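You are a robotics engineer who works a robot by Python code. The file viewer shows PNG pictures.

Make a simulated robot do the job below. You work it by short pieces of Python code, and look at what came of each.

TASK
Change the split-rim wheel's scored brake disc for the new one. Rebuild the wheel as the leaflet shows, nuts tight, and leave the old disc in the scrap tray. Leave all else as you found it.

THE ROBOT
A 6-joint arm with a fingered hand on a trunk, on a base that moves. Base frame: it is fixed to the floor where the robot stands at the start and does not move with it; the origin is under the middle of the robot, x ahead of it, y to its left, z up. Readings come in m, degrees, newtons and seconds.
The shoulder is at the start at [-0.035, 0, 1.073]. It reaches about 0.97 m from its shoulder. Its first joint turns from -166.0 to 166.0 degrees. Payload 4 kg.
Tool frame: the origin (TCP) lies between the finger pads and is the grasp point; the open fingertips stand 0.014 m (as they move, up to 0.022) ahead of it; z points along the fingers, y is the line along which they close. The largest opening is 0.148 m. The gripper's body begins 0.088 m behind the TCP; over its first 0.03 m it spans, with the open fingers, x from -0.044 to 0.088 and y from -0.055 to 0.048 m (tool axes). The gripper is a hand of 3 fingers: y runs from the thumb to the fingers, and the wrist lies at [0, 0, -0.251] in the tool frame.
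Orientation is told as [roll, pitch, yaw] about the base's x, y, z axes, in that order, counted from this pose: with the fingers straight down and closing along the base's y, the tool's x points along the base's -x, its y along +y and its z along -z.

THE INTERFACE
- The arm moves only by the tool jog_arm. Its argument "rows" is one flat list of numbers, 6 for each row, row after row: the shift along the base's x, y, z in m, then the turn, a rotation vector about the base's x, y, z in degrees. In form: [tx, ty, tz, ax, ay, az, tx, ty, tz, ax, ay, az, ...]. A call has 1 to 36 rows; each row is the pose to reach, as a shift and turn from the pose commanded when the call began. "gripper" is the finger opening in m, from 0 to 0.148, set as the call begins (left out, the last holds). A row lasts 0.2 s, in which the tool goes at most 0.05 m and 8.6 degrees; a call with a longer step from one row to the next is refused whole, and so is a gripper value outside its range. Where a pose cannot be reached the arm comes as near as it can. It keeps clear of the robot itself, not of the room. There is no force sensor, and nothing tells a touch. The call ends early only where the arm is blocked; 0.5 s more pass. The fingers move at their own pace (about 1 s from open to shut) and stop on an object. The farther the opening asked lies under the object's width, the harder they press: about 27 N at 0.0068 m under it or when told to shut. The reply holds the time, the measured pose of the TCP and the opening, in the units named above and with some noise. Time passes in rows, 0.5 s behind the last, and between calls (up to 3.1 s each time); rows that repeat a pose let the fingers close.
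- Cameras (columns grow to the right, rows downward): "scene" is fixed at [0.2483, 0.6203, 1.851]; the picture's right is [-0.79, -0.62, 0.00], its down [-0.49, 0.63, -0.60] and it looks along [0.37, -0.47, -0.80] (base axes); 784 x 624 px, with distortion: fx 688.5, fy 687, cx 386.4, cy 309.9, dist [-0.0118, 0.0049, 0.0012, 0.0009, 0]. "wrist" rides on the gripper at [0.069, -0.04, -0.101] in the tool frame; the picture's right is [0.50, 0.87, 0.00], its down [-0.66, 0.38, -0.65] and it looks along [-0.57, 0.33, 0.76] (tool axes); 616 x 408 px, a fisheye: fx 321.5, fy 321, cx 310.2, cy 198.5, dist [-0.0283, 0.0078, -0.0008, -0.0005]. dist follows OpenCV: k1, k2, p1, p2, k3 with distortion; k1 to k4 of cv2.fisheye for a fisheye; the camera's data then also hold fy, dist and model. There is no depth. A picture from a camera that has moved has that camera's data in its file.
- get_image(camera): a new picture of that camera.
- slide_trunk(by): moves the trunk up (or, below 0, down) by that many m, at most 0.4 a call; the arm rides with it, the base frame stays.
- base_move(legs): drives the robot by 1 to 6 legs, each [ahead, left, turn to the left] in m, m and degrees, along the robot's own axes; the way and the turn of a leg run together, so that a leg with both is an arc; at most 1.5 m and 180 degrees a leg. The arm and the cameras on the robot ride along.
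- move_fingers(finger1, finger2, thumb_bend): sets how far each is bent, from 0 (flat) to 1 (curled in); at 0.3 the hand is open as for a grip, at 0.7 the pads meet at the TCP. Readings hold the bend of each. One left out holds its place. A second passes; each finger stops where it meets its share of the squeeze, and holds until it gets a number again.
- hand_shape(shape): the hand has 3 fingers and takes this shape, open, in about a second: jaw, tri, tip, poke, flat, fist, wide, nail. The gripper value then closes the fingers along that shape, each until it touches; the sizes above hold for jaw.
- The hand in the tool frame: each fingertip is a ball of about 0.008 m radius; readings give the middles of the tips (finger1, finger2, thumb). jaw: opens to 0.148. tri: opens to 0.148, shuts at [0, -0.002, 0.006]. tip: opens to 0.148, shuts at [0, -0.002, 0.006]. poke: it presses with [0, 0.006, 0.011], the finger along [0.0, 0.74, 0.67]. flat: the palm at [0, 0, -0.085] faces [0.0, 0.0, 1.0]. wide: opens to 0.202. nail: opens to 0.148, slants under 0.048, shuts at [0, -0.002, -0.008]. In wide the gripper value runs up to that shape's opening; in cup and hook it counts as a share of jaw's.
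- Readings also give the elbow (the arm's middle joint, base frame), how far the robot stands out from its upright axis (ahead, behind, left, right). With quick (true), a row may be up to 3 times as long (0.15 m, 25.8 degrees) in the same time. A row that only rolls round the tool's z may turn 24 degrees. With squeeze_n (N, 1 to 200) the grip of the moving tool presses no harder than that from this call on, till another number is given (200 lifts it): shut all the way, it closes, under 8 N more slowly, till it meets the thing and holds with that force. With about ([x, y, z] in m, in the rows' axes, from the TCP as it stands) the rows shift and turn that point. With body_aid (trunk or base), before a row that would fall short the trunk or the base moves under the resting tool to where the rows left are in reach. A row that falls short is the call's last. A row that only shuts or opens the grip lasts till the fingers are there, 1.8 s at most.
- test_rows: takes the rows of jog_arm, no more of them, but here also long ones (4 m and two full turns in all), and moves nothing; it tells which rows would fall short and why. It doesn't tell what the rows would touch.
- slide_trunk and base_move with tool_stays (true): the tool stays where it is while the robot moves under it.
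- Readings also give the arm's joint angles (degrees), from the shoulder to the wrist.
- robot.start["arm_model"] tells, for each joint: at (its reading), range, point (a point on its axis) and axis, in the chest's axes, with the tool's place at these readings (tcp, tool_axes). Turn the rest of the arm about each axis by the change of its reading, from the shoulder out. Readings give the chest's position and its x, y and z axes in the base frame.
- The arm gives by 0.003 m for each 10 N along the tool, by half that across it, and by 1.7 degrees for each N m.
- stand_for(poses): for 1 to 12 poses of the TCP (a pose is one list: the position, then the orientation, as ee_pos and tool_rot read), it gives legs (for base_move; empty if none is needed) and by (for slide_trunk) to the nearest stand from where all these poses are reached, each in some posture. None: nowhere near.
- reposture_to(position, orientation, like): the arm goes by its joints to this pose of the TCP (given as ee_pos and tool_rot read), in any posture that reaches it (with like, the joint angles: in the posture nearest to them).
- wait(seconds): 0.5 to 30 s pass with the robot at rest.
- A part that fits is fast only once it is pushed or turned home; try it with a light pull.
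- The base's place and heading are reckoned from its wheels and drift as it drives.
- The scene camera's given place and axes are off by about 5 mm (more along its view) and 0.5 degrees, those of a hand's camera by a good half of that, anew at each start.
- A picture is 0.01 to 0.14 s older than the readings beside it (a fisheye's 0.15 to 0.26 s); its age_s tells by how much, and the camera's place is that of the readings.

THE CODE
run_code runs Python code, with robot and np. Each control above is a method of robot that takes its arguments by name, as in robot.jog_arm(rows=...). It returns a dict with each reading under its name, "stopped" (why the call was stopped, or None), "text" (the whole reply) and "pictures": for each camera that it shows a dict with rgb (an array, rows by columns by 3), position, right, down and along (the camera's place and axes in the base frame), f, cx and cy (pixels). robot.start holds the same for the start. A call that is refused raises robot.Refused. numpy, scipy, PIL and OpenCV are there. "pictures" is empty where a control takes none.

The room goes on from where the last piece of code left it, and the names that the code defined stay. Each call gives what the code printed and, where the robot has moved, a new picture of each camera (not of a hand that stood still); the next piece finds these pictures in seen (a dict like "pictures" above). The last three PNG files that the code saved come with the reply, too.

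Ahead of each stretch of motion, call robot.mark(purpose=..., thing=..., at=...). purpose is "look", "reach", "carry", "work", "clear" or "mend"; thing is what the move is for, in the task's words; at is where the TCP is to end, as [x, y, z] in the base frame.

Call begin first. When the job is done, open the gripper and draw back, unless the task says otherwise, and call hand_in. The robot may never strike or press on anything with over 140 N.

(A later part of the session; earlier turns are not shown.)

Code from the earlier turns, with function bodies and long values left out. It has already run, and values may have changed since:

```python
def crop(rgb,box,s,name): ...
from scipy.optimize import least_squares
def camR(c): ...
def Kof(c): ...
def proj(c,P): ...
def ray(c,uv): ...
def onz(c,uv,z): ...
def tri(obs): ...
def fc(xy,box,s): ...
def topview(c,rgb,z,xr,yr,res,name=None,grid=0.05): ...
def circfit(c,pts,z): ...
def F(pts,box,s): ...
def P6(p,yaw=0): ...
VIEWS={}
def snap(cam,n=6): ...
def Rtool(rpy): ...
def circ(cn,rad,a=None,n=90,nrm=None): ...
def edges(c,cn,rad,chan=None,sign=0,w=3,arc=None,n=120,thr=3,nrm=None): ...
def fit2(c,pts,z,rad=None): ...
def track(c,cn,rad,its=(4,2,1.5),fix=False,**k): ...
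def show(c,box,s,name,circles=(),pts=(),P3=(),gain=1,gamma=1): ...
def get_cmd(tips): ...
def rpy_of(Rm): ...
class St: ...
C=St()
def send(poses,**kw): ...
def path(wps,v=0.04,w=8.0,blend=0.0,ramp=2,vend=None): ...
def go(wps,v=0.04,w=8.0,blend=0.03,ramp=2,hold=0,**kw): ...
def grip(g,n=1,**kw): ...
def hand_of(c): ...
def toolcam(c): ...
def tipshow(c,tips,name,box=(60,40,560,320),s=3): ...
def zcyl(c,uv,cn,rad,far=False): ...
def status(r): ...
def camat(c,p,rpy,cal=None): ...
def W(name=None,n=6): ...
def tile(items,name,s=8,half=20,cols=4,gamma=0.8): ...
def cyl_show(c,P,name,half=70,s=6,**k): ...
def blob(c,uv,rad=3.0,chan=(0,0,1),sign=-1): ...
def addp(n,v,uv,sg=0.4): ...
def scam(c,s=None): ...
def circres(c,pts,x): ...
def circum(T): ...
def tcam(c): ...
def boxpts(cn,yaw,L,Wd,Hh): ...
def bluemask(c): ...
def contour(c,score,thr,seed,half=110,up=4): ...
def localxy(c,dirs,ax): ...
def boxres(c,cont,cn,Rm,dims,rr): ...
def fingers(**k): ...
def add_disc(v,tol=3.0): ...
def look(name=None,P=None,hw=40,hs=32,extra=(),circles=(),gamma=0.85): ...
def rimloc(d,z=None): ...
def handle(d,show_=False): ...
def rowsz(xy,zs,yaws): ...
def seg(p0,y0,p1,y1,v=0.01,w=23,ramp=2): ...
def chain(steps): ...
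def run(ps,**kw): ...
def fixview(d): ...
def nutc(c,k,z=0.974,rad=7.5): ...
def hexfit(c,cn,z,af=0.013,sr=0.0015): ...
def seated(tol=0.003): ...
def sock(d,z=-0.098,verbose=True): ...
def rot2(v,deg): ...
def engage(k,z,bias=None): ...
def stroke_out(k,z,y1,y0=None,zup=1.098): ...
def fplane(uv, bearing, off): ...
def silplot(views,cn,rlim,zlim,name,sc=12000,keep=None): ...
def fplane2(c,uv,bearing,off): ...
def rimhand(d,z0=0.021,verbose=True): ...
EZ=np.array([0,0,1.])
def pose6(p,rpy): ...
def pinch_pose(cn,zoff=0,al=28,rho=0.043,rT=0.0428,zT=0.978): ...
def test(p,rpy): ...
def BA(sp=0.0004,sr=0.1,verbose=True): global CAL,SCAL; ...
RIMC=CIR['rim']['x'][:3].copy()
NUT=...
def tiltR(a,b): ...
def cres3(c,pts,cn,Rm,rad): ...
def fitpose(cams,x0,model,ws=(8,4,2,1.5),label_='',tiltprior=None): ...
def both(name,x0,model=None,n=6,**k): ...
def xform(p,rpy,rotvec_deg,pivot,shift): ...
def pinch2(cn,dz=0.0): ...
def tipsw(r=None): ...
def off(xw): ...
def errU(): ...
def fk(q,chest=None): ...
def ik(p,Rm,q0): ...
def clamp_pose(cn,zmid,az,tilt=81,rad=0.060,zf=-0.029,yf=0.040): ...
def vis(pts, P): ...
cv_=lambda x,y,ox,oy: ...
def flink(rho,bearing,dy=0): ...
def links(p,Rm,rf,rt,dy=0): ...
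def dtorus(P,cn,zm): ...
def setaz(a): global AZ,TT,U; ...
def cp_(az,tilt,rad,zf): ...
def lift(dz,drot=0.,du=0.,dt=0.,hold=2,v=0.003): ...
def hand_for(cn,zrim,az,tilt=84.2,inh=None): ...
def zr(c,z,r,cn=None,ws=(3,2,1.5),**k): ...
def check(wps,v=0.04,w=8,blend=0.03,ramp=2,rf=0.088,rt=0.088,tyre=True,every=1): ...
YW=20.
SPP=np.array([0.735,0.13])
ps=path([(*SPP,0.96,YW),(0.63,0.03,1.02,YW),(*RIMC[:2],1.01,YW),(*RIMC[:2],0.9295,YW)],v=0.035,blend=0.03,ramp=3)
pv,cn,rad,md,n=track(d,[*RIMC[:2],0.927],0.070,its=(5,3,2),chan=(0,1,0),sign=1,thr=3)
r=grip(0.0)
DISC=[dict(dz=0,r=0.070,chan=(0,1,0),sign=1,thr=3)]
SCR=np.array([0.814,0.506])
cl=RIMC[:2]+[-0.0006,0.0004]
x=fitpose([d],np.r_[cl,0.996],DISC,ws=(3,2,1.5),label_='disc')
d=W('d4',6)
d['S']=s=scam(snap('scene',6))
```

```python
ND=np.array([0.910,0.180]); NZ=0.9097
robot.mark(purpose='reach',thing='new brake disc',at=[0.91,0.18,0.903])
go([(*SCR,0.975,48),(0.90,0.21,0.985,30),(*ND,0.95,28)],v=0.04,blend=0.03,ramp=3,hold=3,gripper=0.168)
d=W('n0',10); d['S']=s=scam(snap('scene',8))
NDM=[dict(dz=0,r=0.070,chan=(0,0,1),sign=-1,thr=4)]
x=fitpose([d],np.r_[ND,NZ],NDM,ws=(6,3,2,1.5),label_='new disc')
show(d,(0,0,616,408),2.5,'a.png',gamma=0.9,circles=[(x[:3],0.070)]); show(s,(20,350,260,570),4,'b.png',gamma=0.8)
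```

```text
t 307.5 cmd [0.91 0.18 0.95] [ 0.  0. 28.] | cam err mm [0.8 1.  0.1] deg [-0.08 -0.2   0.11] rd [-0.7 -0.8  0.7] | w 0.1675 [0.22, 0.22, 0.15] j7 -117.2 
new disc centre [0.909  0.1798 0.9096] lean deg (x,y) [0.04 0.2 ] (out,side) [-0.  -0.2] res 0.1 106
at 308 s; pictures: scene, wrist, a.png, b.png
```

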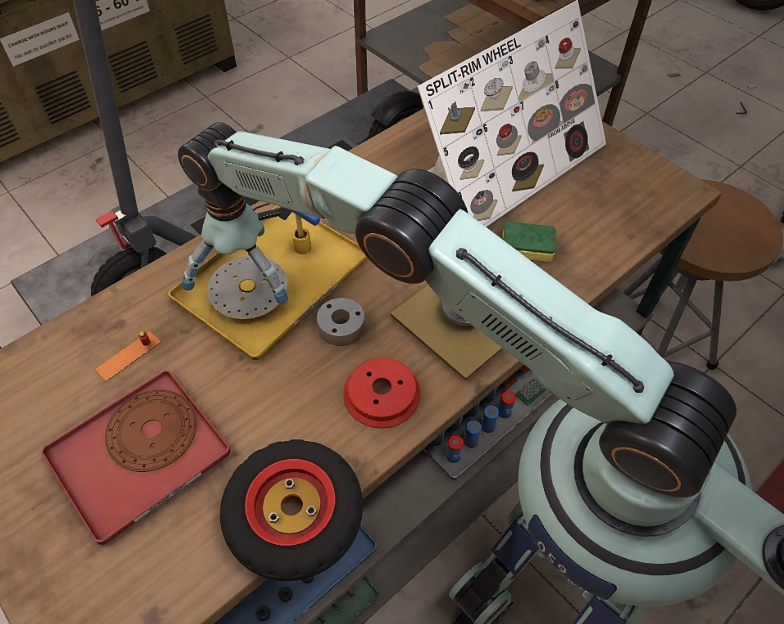

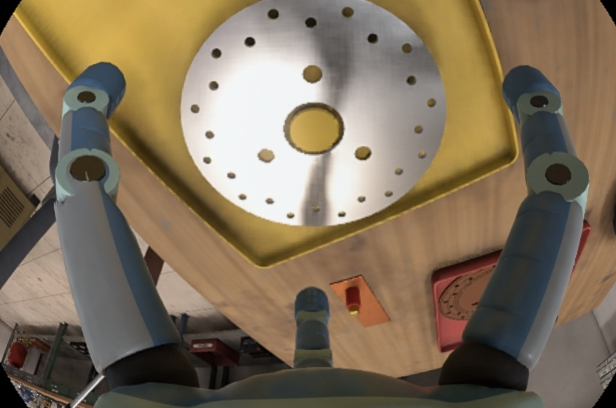

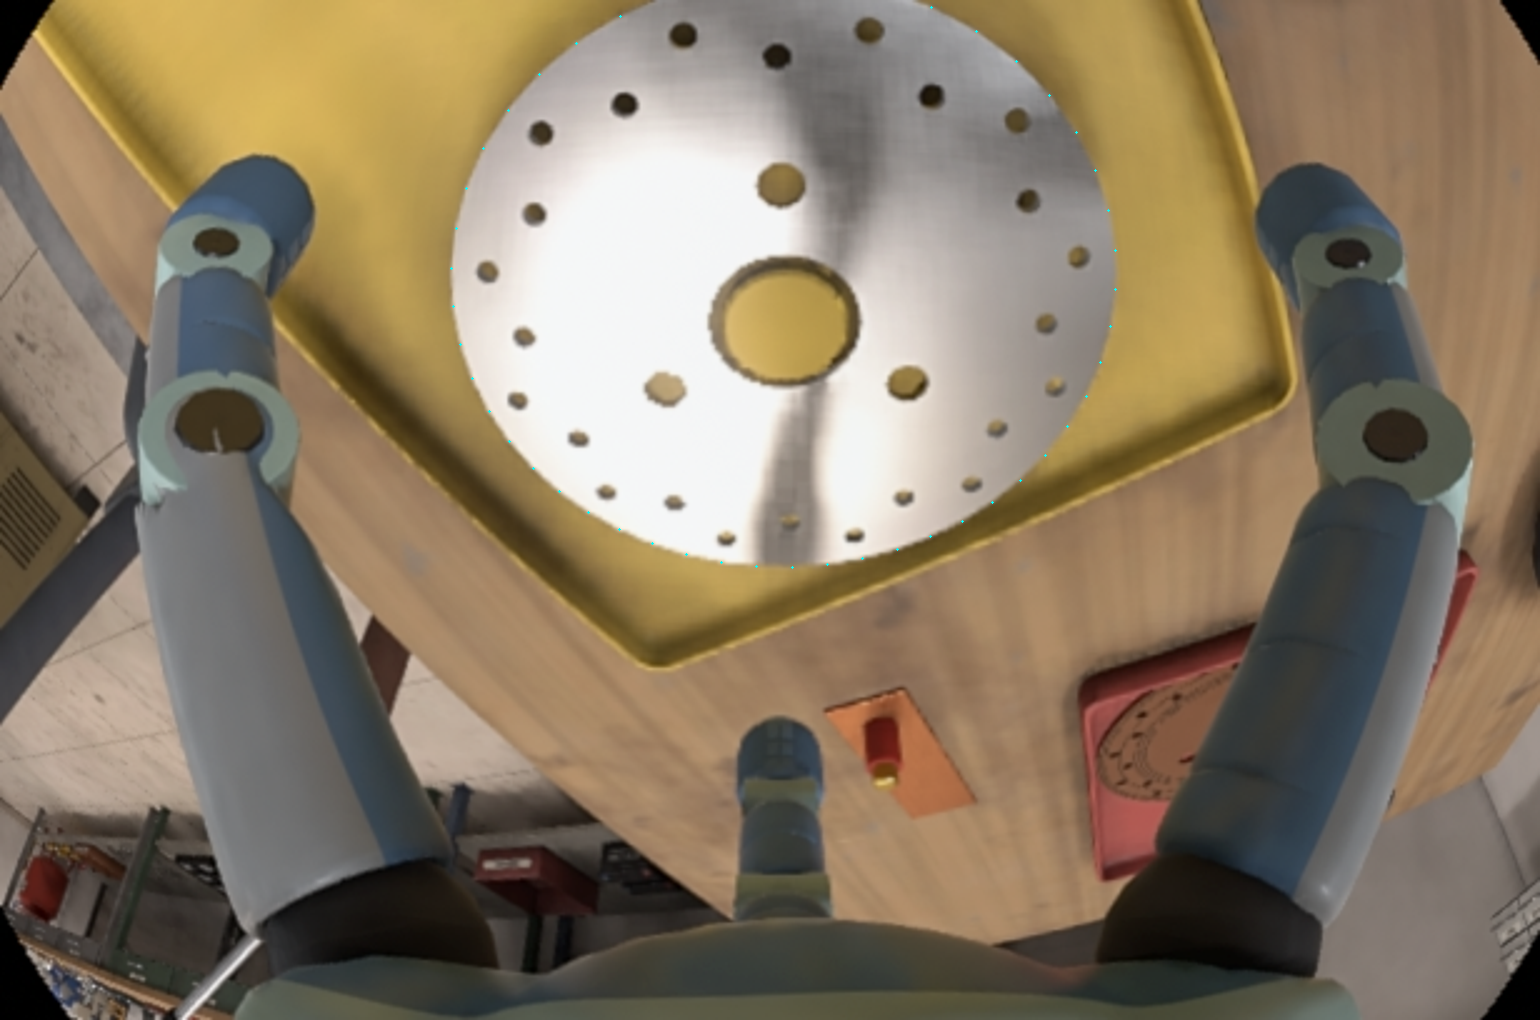

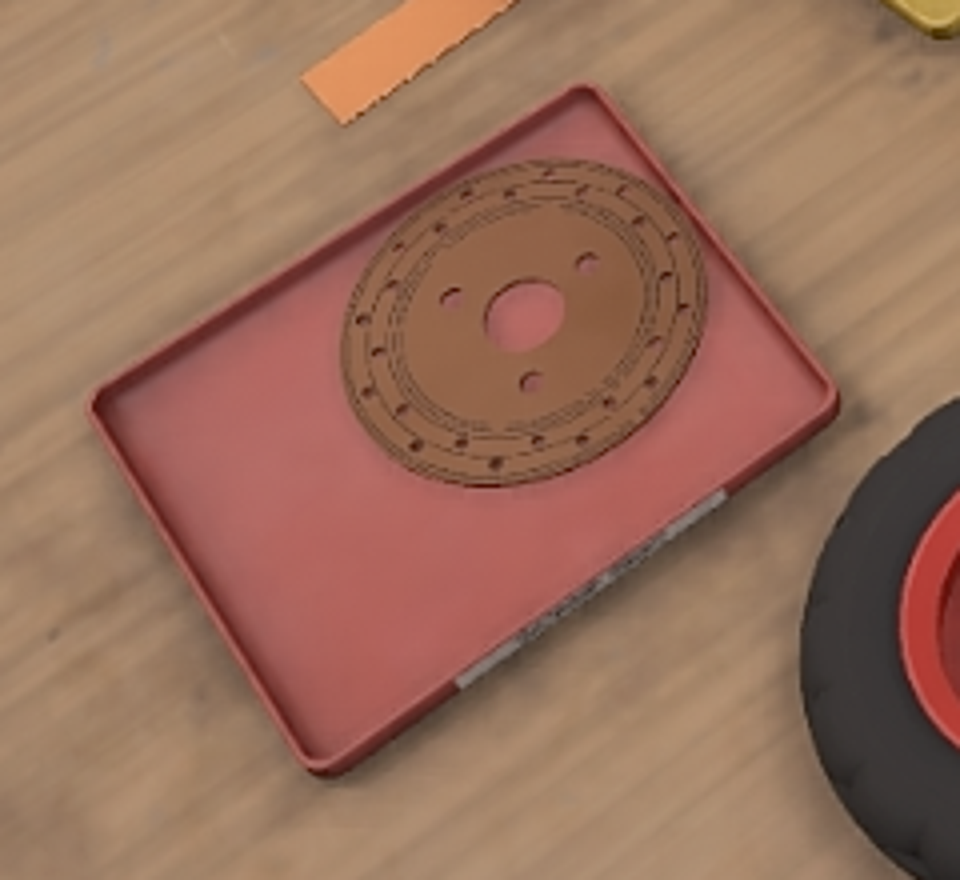

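```python
def holes(d,cn,z,ph,rh=0.0047,chan=(0,0,1),sign=1,thr=3,rc=0.0157,verbose=True,ws=(3,2,1.5),arc=None):
    P=[]
    for k in range(3):
        a=np.radians(ph+120*k); h=np.r_[np.array(cn[:2])+0.03*np.array([np.cos(a),np.sin(a)]),z]
        pv,h,rad,md,n=track(d,h,rh,its=ws,chan=chan,sign=sign,thr=thr,n=40,arc=arc); P.append(h[:2].copy())
        if verbose: print('  hole',h.round(4),'r',round(rad*1e3,2),'res',round(md*1e3,2),n)
    P=np.array(P); m=P.mean(0); v=P-m; an=(np.degrees(np.arctan2(v[:,1],v[:,0]))-120*np.arange(3)-ph+180)%360-180+ph
    print('holes centre',m.round(4),'phase',an.round(2),an.mean().round(2),'pcd r',(np.linalg.norm(v,axis=1)*1e3).round(2)); return m,an.mean()
m,ph=holes(d,x,x[2],0.)
print('rim at park'); holes(VIEWS['l3'],[0.5998,0.1888],0.9055,-8.1,chan=(1,0,0))
print('spacer'); holes(VIEWS['s3'],[0.7362,0.1296],0.909,-8.1,chan=(0,0,1))
YD=20+(ph+8.1); print(YD)
go([(*m,0.903,YD)],v=0.015,ramp=2,hold=2,gripper=0.156)
d=W('n1',8); x=fitpose([d],np.r_[m,NZ],NDM,ws=(4,3,2,1.5),label_='new disc'); print(C.r['fingertips'])
show(d,(0,0,616,408),2.5,'a.png',gamma=0.9,circles=[(x[:3],0.070)])
```

```text
hole [0.9391 0.1794 0.9096] r 4.41 res 0.12 40
  hole [0.8941 0.2054 0.9096] r 4.43 res 0.03 40
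  hole [0.894  0.1536 0.9096] r 4.47 res 0.04 40
holes centre [0.909  0.1795] phase [-0.09 -0.02 -0.2 ] -0.1 pcd r [30.03 29.94 29.95]
rim at park
  hole [0.6301 0.1846 0.9055] r 4.42 res 0.03 40
  hole [0.5895 0.2176 0.9055] r 4.45 res 0.04 40
  hole [0.5812 0.1659 0.9055] r 4.55 res 0.03 40
holes centre [0.6003 0.1894] phase [-9.14 -9.06 -9.08] -9.09 pcd r [30.2  30.21 30.17]
spacer
  hole [0.7662 0.1249 0.909 ] r 4.44 res 0.04 40
  hole [0.7256 0.158  0.909 ] r 4.42 res 0.04 40
  hole [0.7173 0.1064 0.909 ] r 4.59 res 0.04 40
holes centre [0.7363 0.1297] phase [-9.23 -9.11 -9.17] -9.17 pcd r [30.22 30.22 30.16]
27.997495833356375
t 309.1 cmd [0.909  0.1795 0.903 ] [ 0.  0. 28.] | cam err mm [ 1.   2.5 -0.4] deg [ 0.09 -0.11  0.23] rd [-1.1  1.8  0.7] | w 0.1536 [0.27, 0.27, 0.23] j7 -117.4 
new disc centre [0.9088 0.1787 0.91  ] lean deg (x,y) [0.14 0.21] (out,side) [-0.1  -0.23] res 0.12 112
[[0.0746, 0.0425, 0.0043], [-0.0745, 0.0431, 0.0037], [-0.0005, -0.0849, 0.0027]]
at 309 s; pictures: scene, wrist, a.png
```

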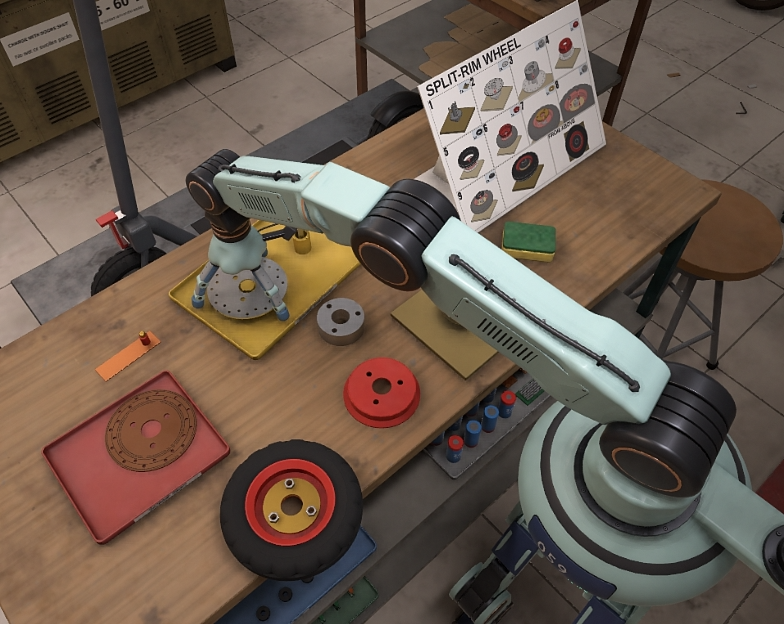

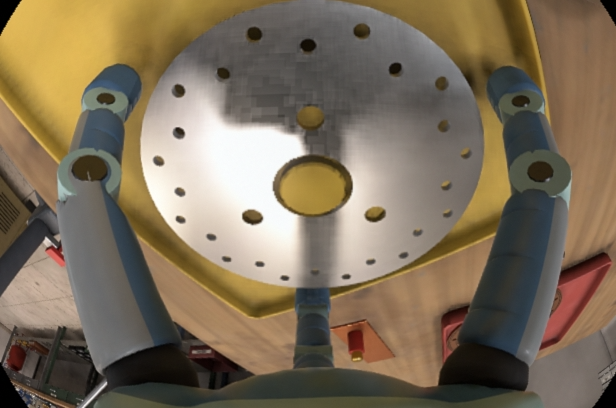

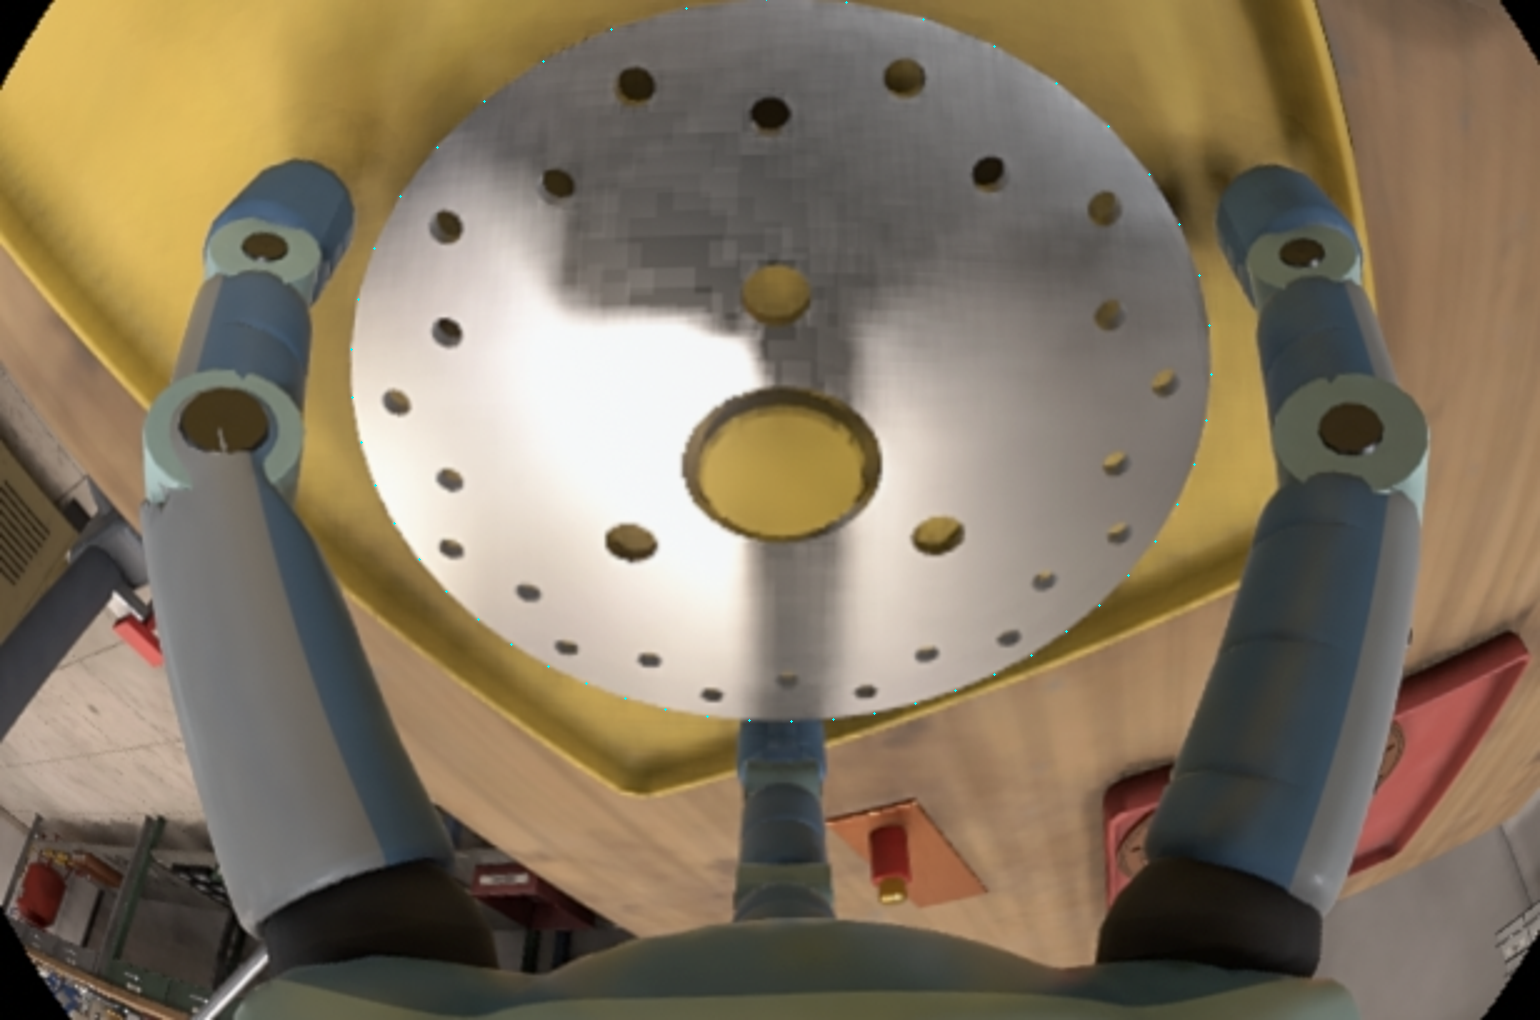

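```python
r=grip(0.0); print(r['fingertips'])
robot.mark(purpose='carry',thing='new brake disc',at=[float(RIMC[0]),float(RIMC[1]),0.92])
go([(*C.p[:2],0.921,YD)],v=0.007,ramp=1,hold=2); print(C.r['fingertips'])
d=W('n2',10)
x=fitpose([d],np.r_[m,0.927],NDM,ws=(4,3,2,1.5),label_='new disc'); print('in hand',((x[:3]-C.p)*1e3).round(2)); holes(d,x,x[2],0.)
show(d,(0,0,616,408),2.5,'a.png',gamma=0.9,circles=[(x[:3],0.070)])
```

```text
t 310.7 cmd [0.909  0.1795 0.903 ] [ 0.  0. 28.] | cam err mm [ 1.1  2.3 -0.6] deg [-0.04 -0.13  0.19] rd [-0.9  1.5  0.5] | w 0.1338 [0.35, 0.36, 0.33] j7 -117.3 
[[0.0621, 0.0356, 0.0062], [-0.0619, 0.0364, 0.0067], [-0.0004, -0.0746, 0.0074]]
t 311.8 cmd [0.909  0.1795 0.921 ] [ 0.  0. 28.] | cam err mm [ 1.7  0.7 -0.2] deg [ 0.02 -0.11  0.22] rd [ 0.2 -1.2 -0.9] | w 0.1339 [0.35, 0.36, 0.33] j7 -117.4 
[[0.0621, 0.0356, 0.0062], [-0.0619, 0.0364, 0.0067], [-0.0004, -0.0746, 0.0074]]
new disc centre [0.9086 0.1791 0.9287] lean deg (x,y) [ 0.7  -0.83] (out,side) [-0.85  0.69] res 0.16 96
in hand [-0.41 -0.4   7.74]
  hole [0.9383 0.1789 0.9287] r 4.44 res 0.06 40
  hole [0.8935 0.2051 0.9287] r 4.55 res 0.06 40
  hole [0.8942 0.1529 0.9287] r 4.94 res 0.15 26
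holes centre [0.9087 0.1789] phase [-0.17  0.18  0.95] 0.32 pcd r [29.64 30.21 29.77]
at 312 s; pictures: scene, wrist, a.png
```

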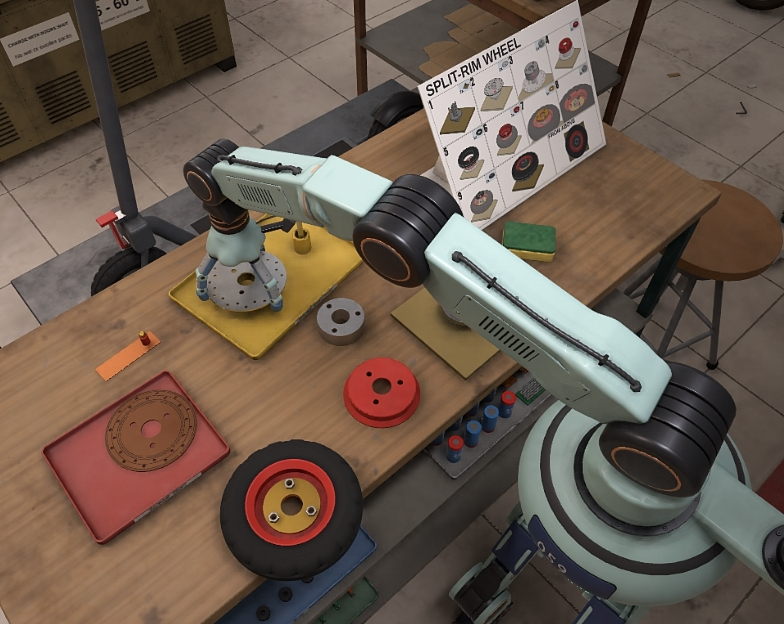

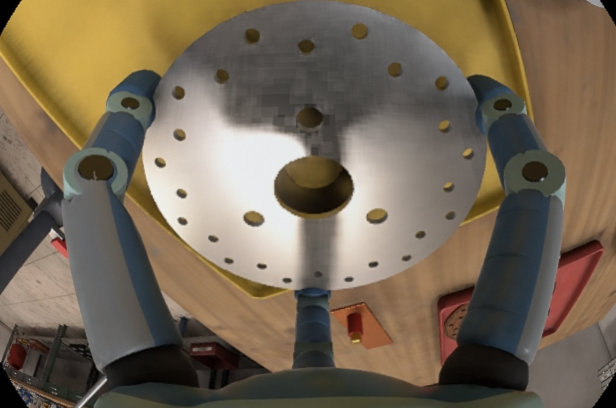

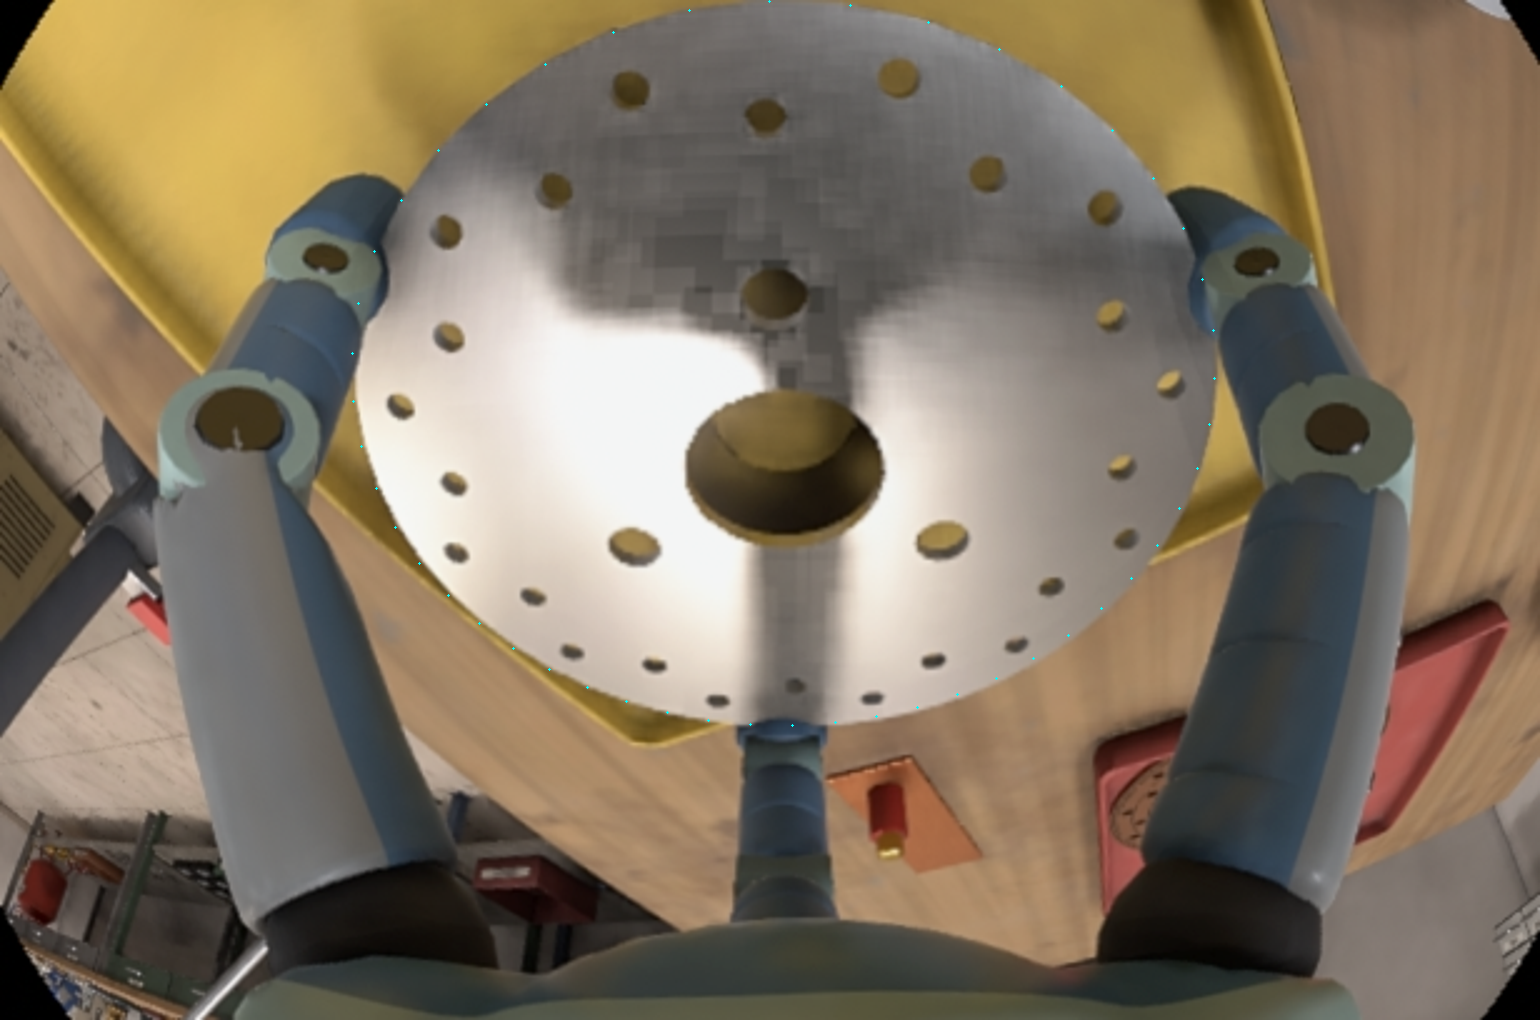

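```python
tgt=RIMC[:2]+[0.0005,0.0003]
go([(*C.p[:2],0.965,YD),(0.76,0.15,1.005,25),(*tgt,1.018,19.8),(*tgt,0.977,19.8)],v=0.03,blend=0.02,ramp=3,hold=3); print(C.r['fingertips'])
d=W('n3',10); d['S']=scam(snap('scene',8))
x=fitpose([d],np.r_[RIMC[:2],0.9847],NDM,ws=(4,3,2,1.5),label_='new disc'); print('in hand',((x[:3]-C.p)*1e3).round(2)); holes(d,x,x[2],-8.1)
show(d,(210,80,420,260),7,'a.png',gamma=0.9,P3=[np.r_[RIMC[:2],0.9863]]+[np.r_[NUT[k],0.9777] for k in 'ABC'])
show(d['S'],(420,240,520,340),10,'b.png',gamma=0.9)
```

```text
t 316.1 cmd [ 0.5829 -0.0139  0.977 ] [ 0.   0.  19.8] | cam err mm [ 0.9  0.3 -1.7] deg [ 0.25 -0.16  0.33] rd [ 0.2 -0.3 -1.1] | w 0.1329 [0.36, 0.36, 0.33] j7 -143.3 
[[0.0626, 0.035, 0.0054], [-0.0619, 0.0351, 0.007], [-0.0007, -0.0763, 0.007]]
new disc centre [ 0.583  -0.0152  0.9851] lean deg (x,y) [ 1.48 -1.9 ] (out,side) [-1.81  1.6 ] res 0.09 92
in hand [ 0.13 -1.34  8.07]
  hole [ 0.6119 -0.0197  0.9851] r 4.34 res 0.08 36
  hole [0.5717 0.0134 0.9851] r 4.54 res 0.05 40
  hole [ 0.5647 -0.0394  0.9851] r 4.54 res 0.05 38
holes centre [ 0.5828 -0.0152] phase [-8.62 -8.87 -6.83] -8.11 pcd r [29.5  30.66 30.21]
at 316 s; pictures: scene, wrist, a.png, b.png
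```

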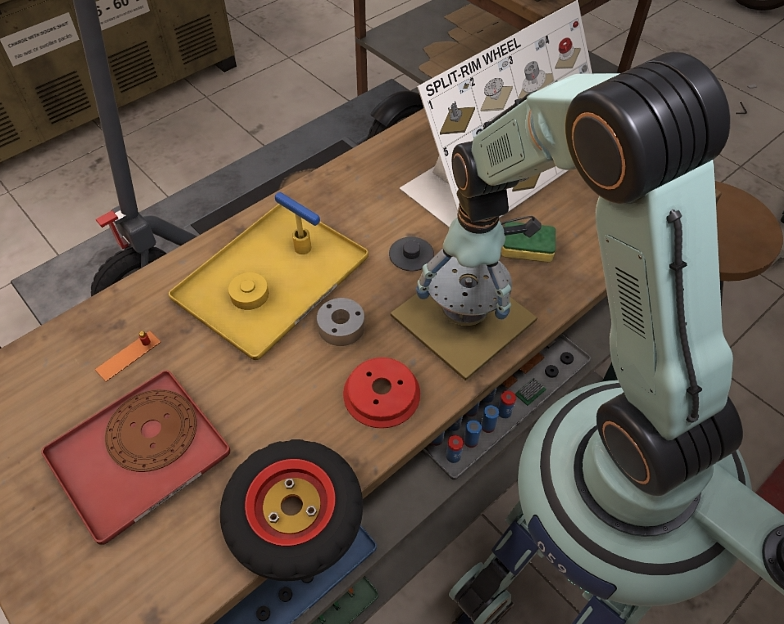

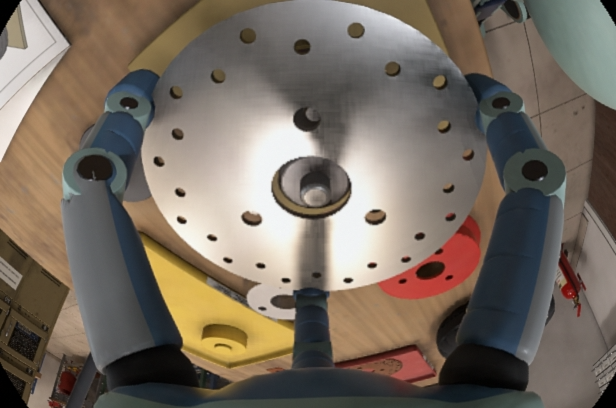

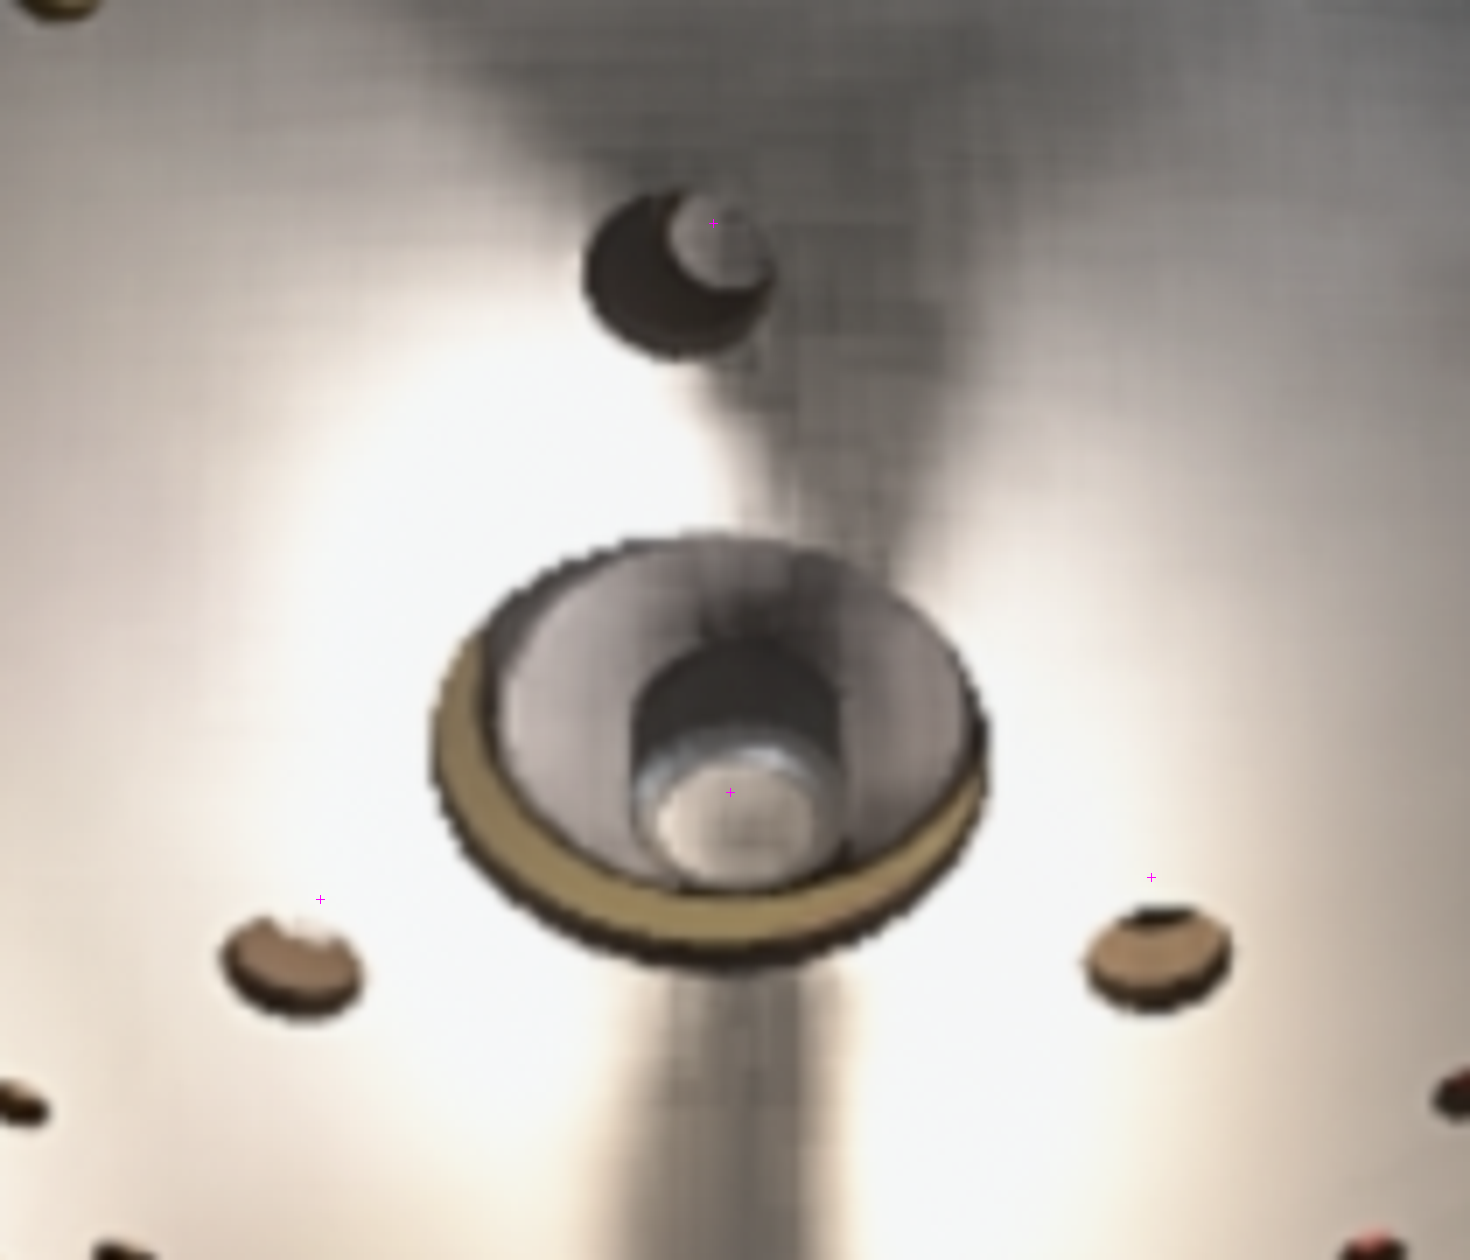

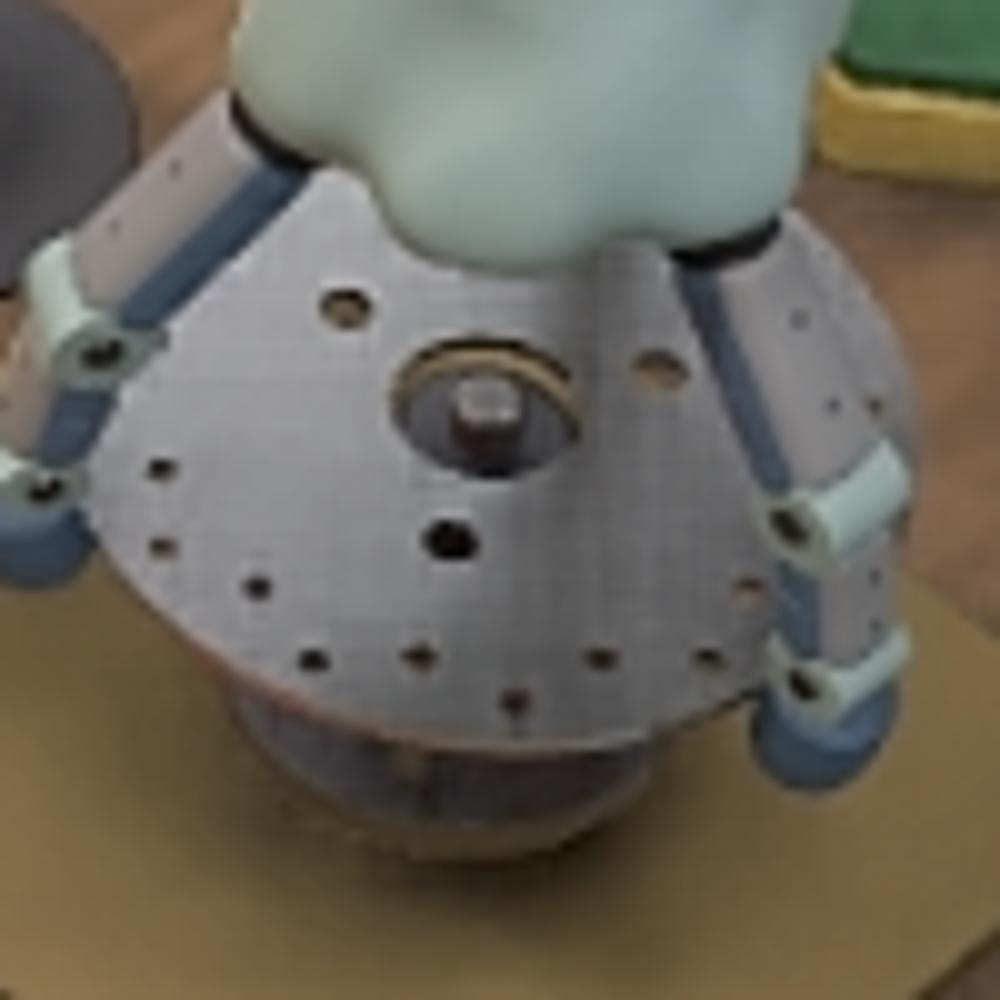

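```python
def onplane(c,uv,p0,n):
    R_=ray(c,uv); o=np.array(c['position']); return o+R_*(((p0-o)@n)/(R_@n))[:,None]
def holes3(d,x,ph,rh=0.0045,chan=(0,0,1),sign=1,thr=3,ws=(3,2,1.5),rr=0.03,nh=3):
    Rm=tiltR(*x[3:]); n=Rm[:,2]; P=[]
    for k in range(nh):
        a=np.radians(ph+360/nh*k); h=x[:3]+Rm@(rr*np.array([np.cos(a),np.sin(a),0]))
        try:
            for w in ws:
                pts=edges(d,h,rh,w=w,chan=chan,sign=sign,thr=thr,n=40,nrm=Rm); Q=(onplane(d,pts,x[:3],n)-x[:3])@Rm
                q=least_squares(lambda c:np.linalg.norm(Q[:,:2]-c,axis=1)-rh,((h-x[:3])@Rm)[:2],loss='cauchy',f_scale=1e-4); h=x[:3]+Rm@np.r_[q.x,0]
            P.append(np.r_[q.x,(np.degrees(np.arctan2(q.x[1],q.x[0]))-360/nh*k-ph+180)%360-180+ph,np.hypot(*q.x),np.median(abs(q.fun)),len(pts)])
        except Exception as e: pass
    P=np.array(P); print('phase',P[:,2].round(2),'r',(P[:,3]*1e3).round(2),'res',(P[:,4]*1e3).round(2),'mean off mm',(P[:,:2].mean(0)*1e3).round(2)); return P
d=VIEWS['n3']; P=holes3(d,x,-8.1); P2=holes3(d,x,-8.1,rh=0.0025,rr=0.054,nh=12)
# world references in the same picture
for nm,uv,z0 in (('pin',(210+737/7-.5,80+824/7-.5),0.9863),('C',(210+724/7-.5,80+238/7-.5),0.9777)):
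    print(nm,[onz(d,[uv],z0+dz)[0,:2].round(4) for dz in (0,0.001,0.0015)])
d0=VIEWS['d0']; x0=fitpose([d0],np.r_[RIMC[:2],0.9265],DISC,ws=(2,1.5),label_='old seated'); P0=holes3(d0,x0,-8.1,rh=0.0025,rr=0.054,nh=12,chan=(1,0,0))
# stud tips and pin, unloaded hand
for nm,uv,z0 in (('pin',(793/2.5-.5,762/2.5-.5),0.9863),('A',(601/2.5-.5,754/2.5-.5),0.9777),('B',(981/2.5-.5,748/2.5-.5),0.9777),('C',(794/2.5-.5,507/2.5-.5),0.9777)):
    print(nm,onz(d0,[uv],z0)[0,:2].round(4))
print(NUT)
```

```text
phase [-7.61 -6.75 -7.07] r [29.87 29.9  30.16] res [0.09 0.07 0.05] mean off mm [-0.13 -0.18]
phase [-7.13 -6.98 -7.29 -7.42 -7.03 -6.71 -6.77 -6.96 -7.05 -7.16 -7.21 -7.31] r [55.25 55.21 54.96 54.96 54.81 54.96 55.01 55.09 55.07 55.07 55.01 55.18] res [0.25 0.37 0.16 0.28 0.15 0.06 0.02 0.02 0.02 0.04 0.08 0.13] mean off mm [ 0.03 -0.13]
pin [array([ 0.5835, -0.0123]), array([ 0.583 , -0.0129]), array([ 0.5827, -0.0133])]
C [array([ 0.5639, -0.0369]), array([ 0.5636, -0.0372]), array([ 0.5635, -0.0374])]
old seated centre [ 0.5821 -0.0143  0.9261] lean deg (x,y) [0.11 0.05] (out,side) [-0.1  -0.07] res 0.18 82
phase [-9.09 -9.28 -8.68 -9.8  -9.3  -8.89 -8.91 -9.33 -9.13 -8.89 -8.74 -8.84] r [55.19 55.04 54.71 55.06 55.05 53.39 53.32 54.93 54.86 54.89 55.11 55.27] res [0.08 0.13 0.04 0.12 0.03 0.18 0.21 0.03 0.08 0.03 0.06 0.08] mean off mm [ 0.37 -0.1 ]
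pin [ 0.5826 -0.0131]
A [ 0.6111 -0.019 ]
B [0.5709 0.0132]
C [ 0.5628 -0.0373]
{'A': array([ 0.6121, -0.0184]), 'B': array([0.5712, 0.0136]), 'C': array([ 0.5639, -0.0378])}
at 316 s; pictures: none, as the robot has not moved
```

```python
def align(x,ph,tgt,ph_t,dz=0.):
    n=tiltR(*x[3:])[:,2]; rv=np.degrees(np.cross(n,EZ))+np.array([0,0,ph_t-ph])
    return xform(C.p,C.rpy,rv,x[:3],np.r_[np.array(tgt)-x[:2],dz])
xx=x.copy(); xx[:2]+=[-0.00005,-0.00015]
p1,o1=align(xx,-7.1,(0.5827,-0.0142),-9.0); print(p1,o1)
robot.mark(purpose='carry',thing='new brake disc',at=list(map(float,p1-[0,0,0.058])))
ps=[(p1-[0,0,0.001],o1)]+[(p1-[0,0,z],o1) for z in (0.003,0.0055,0.008,0.011,0.014,0.014,0.014)]
send(ps); print(C.r['fingertips'])
d=W('n4',8)
x=fitpose([d],np.r_[RIMC[:2],0.971],NDM,ws=(4,3,2,1.5),label_='new disc'); print('in hand',((x[:3]-C.p)*1e3).round(2))
show(d,(210,80,420,260),6,'a.png',gamma=0.9,P3=[np.r_[RIMC[:2],0.9863]]+[np.r_[NUT[k],0.9777] for k in 'ABC'])
```

```text
[ 0.5829 -0.013   0.977 ] [-2.2804 -0.7876 17.9154]
t 317.8 cmd [ 0.5829 -0.013   0.963 ] [-2.3 -0.8 17.9] | cam err mm [ 0.3  0.9 -0.6] deg [-0.04 -0.29  0.12] rd [-0.1 -0.3  0.1] | w 0.1325 [0.36, 0.36, 0.33] j7 -139.8 
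[[0.062, 0.0345, 0.0063], [-0.0621, 0.0335, 0.0072], [-0.0007, -0.0763, 0.007]]
new disc centre [ 0.5828 -0.0142  0.9713] lean deg (x,y) [ 0.12 -0.29] (out,side) [-0.18  0.26] res 0.14 96
in hand [-0.05 -1.24  8.37]
at 318 s; pictures: scene, wrist, a.png
```

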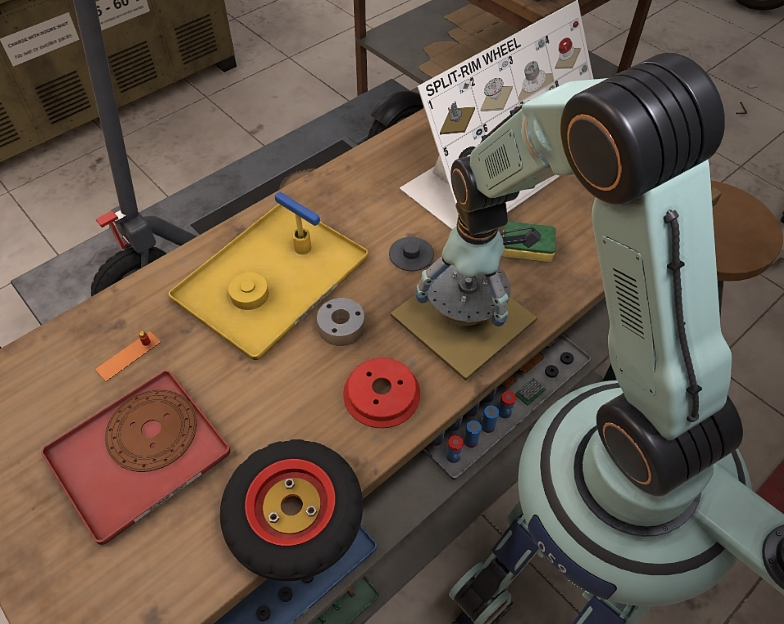

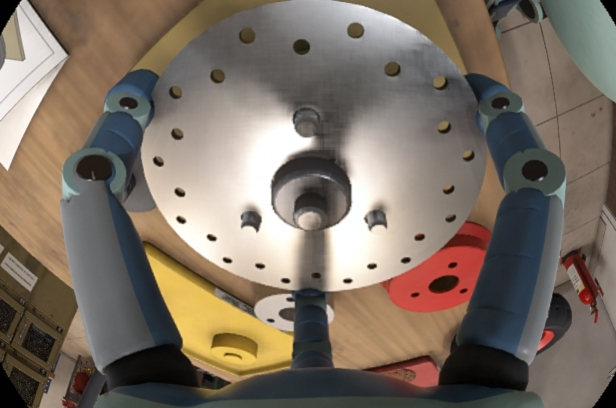

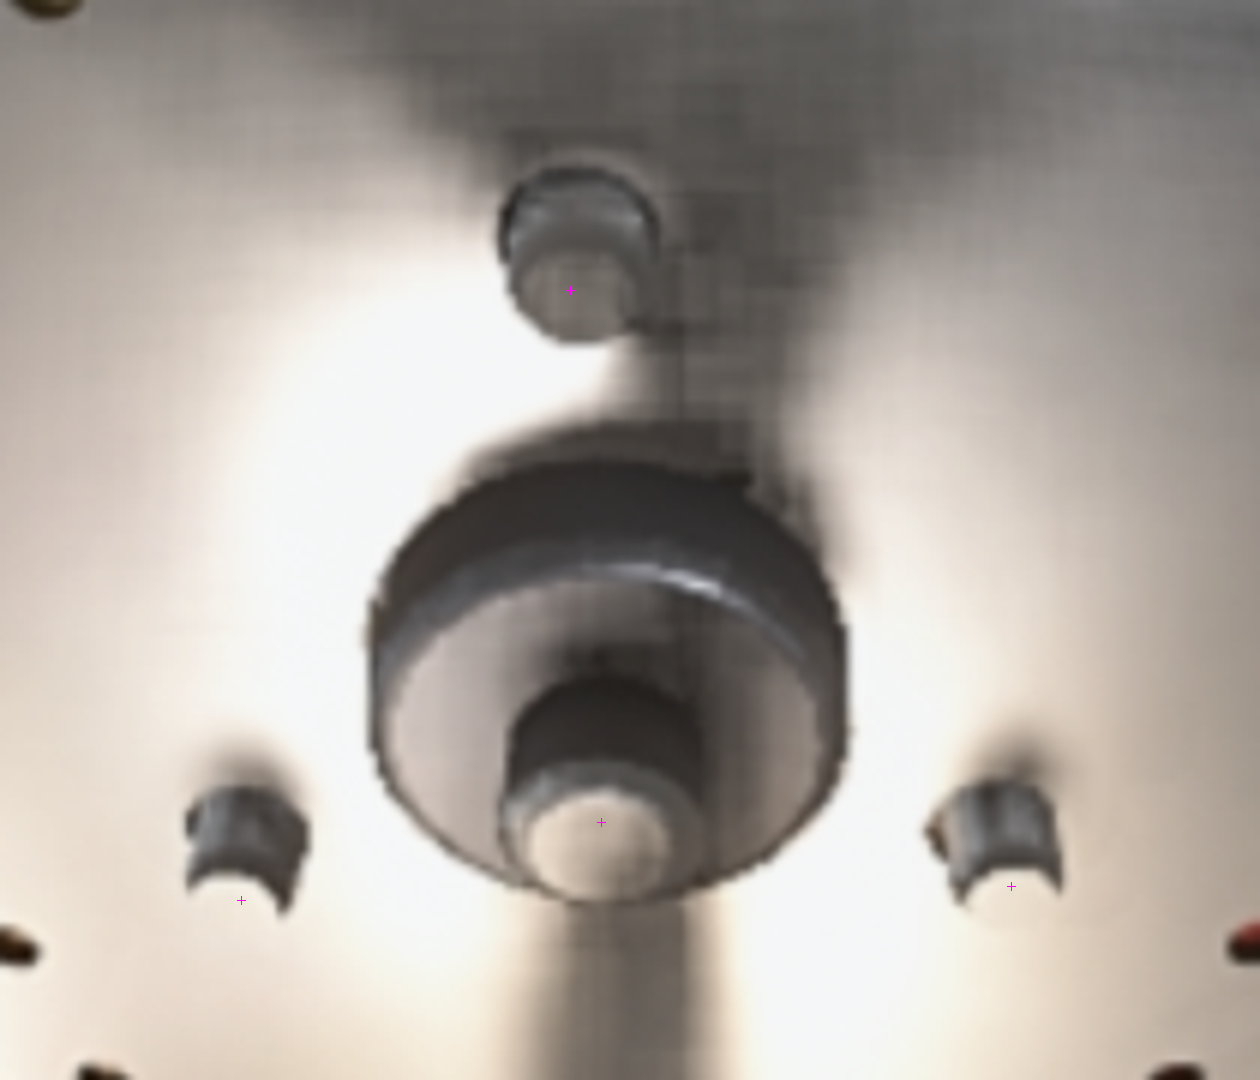

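```python
go([pose6(C.p-[0,0,0.0455],C.rpy)],v=0.011,ramp=2,hold=1); print(C.r['fingertips'])
robot.mark(purpose='clear',thing='new brake disc',at=[float(RIMC[0]),float(RIMC[1]),1.0])
r=grip(0.162)
d=W('n5',8)
x=fitpose([d],np.r_[RIMC[:2],0.9262],NDM,ws=(4,3,2,1.5),label_='new disc')
show(d,(0,0,616,408),2.5,'a.png',gamma=0.9,circles=[(np.r_[RIMC[:2],0.9262],0.07)])
```

```text
t 319.3 cmd [ 0.5829 -0.013   0.9175] [-2.3 -0.8 17.9] | cam err mm [0.4 1.2 1.5] deg [-0.15 -0.31  0.07] rd [-0.2  0.2 -0.1] | w 0.1319 [0.36, 0.36, 0.33] j7 -141.7 
[[0.062, 0.0345, 0.0063], [-0.0621, 0.0335, 0.0072], [0.0001, -0.0769, 0.0055]]
t 320.7 cmd [ 0.5829 -0.013   0.9175] [-2.3 -0.8 17.9] | cam err mm [ 1.1  1.8 -1. ] deg [ 0.02 -0.18  0.12] rd [-0.1  0.9 -1. ] | w 0.161 [0.24, 0.24, 0.21] j7 -142.1 
new disc centre [ 0.5829 -0.0147  0.9282] lean deg (x,y) [0.03 0.05] (out,side) [-0.02 -0.05] res 0.1 89
at 321 s; pictures: scene, wrist, a.png
```

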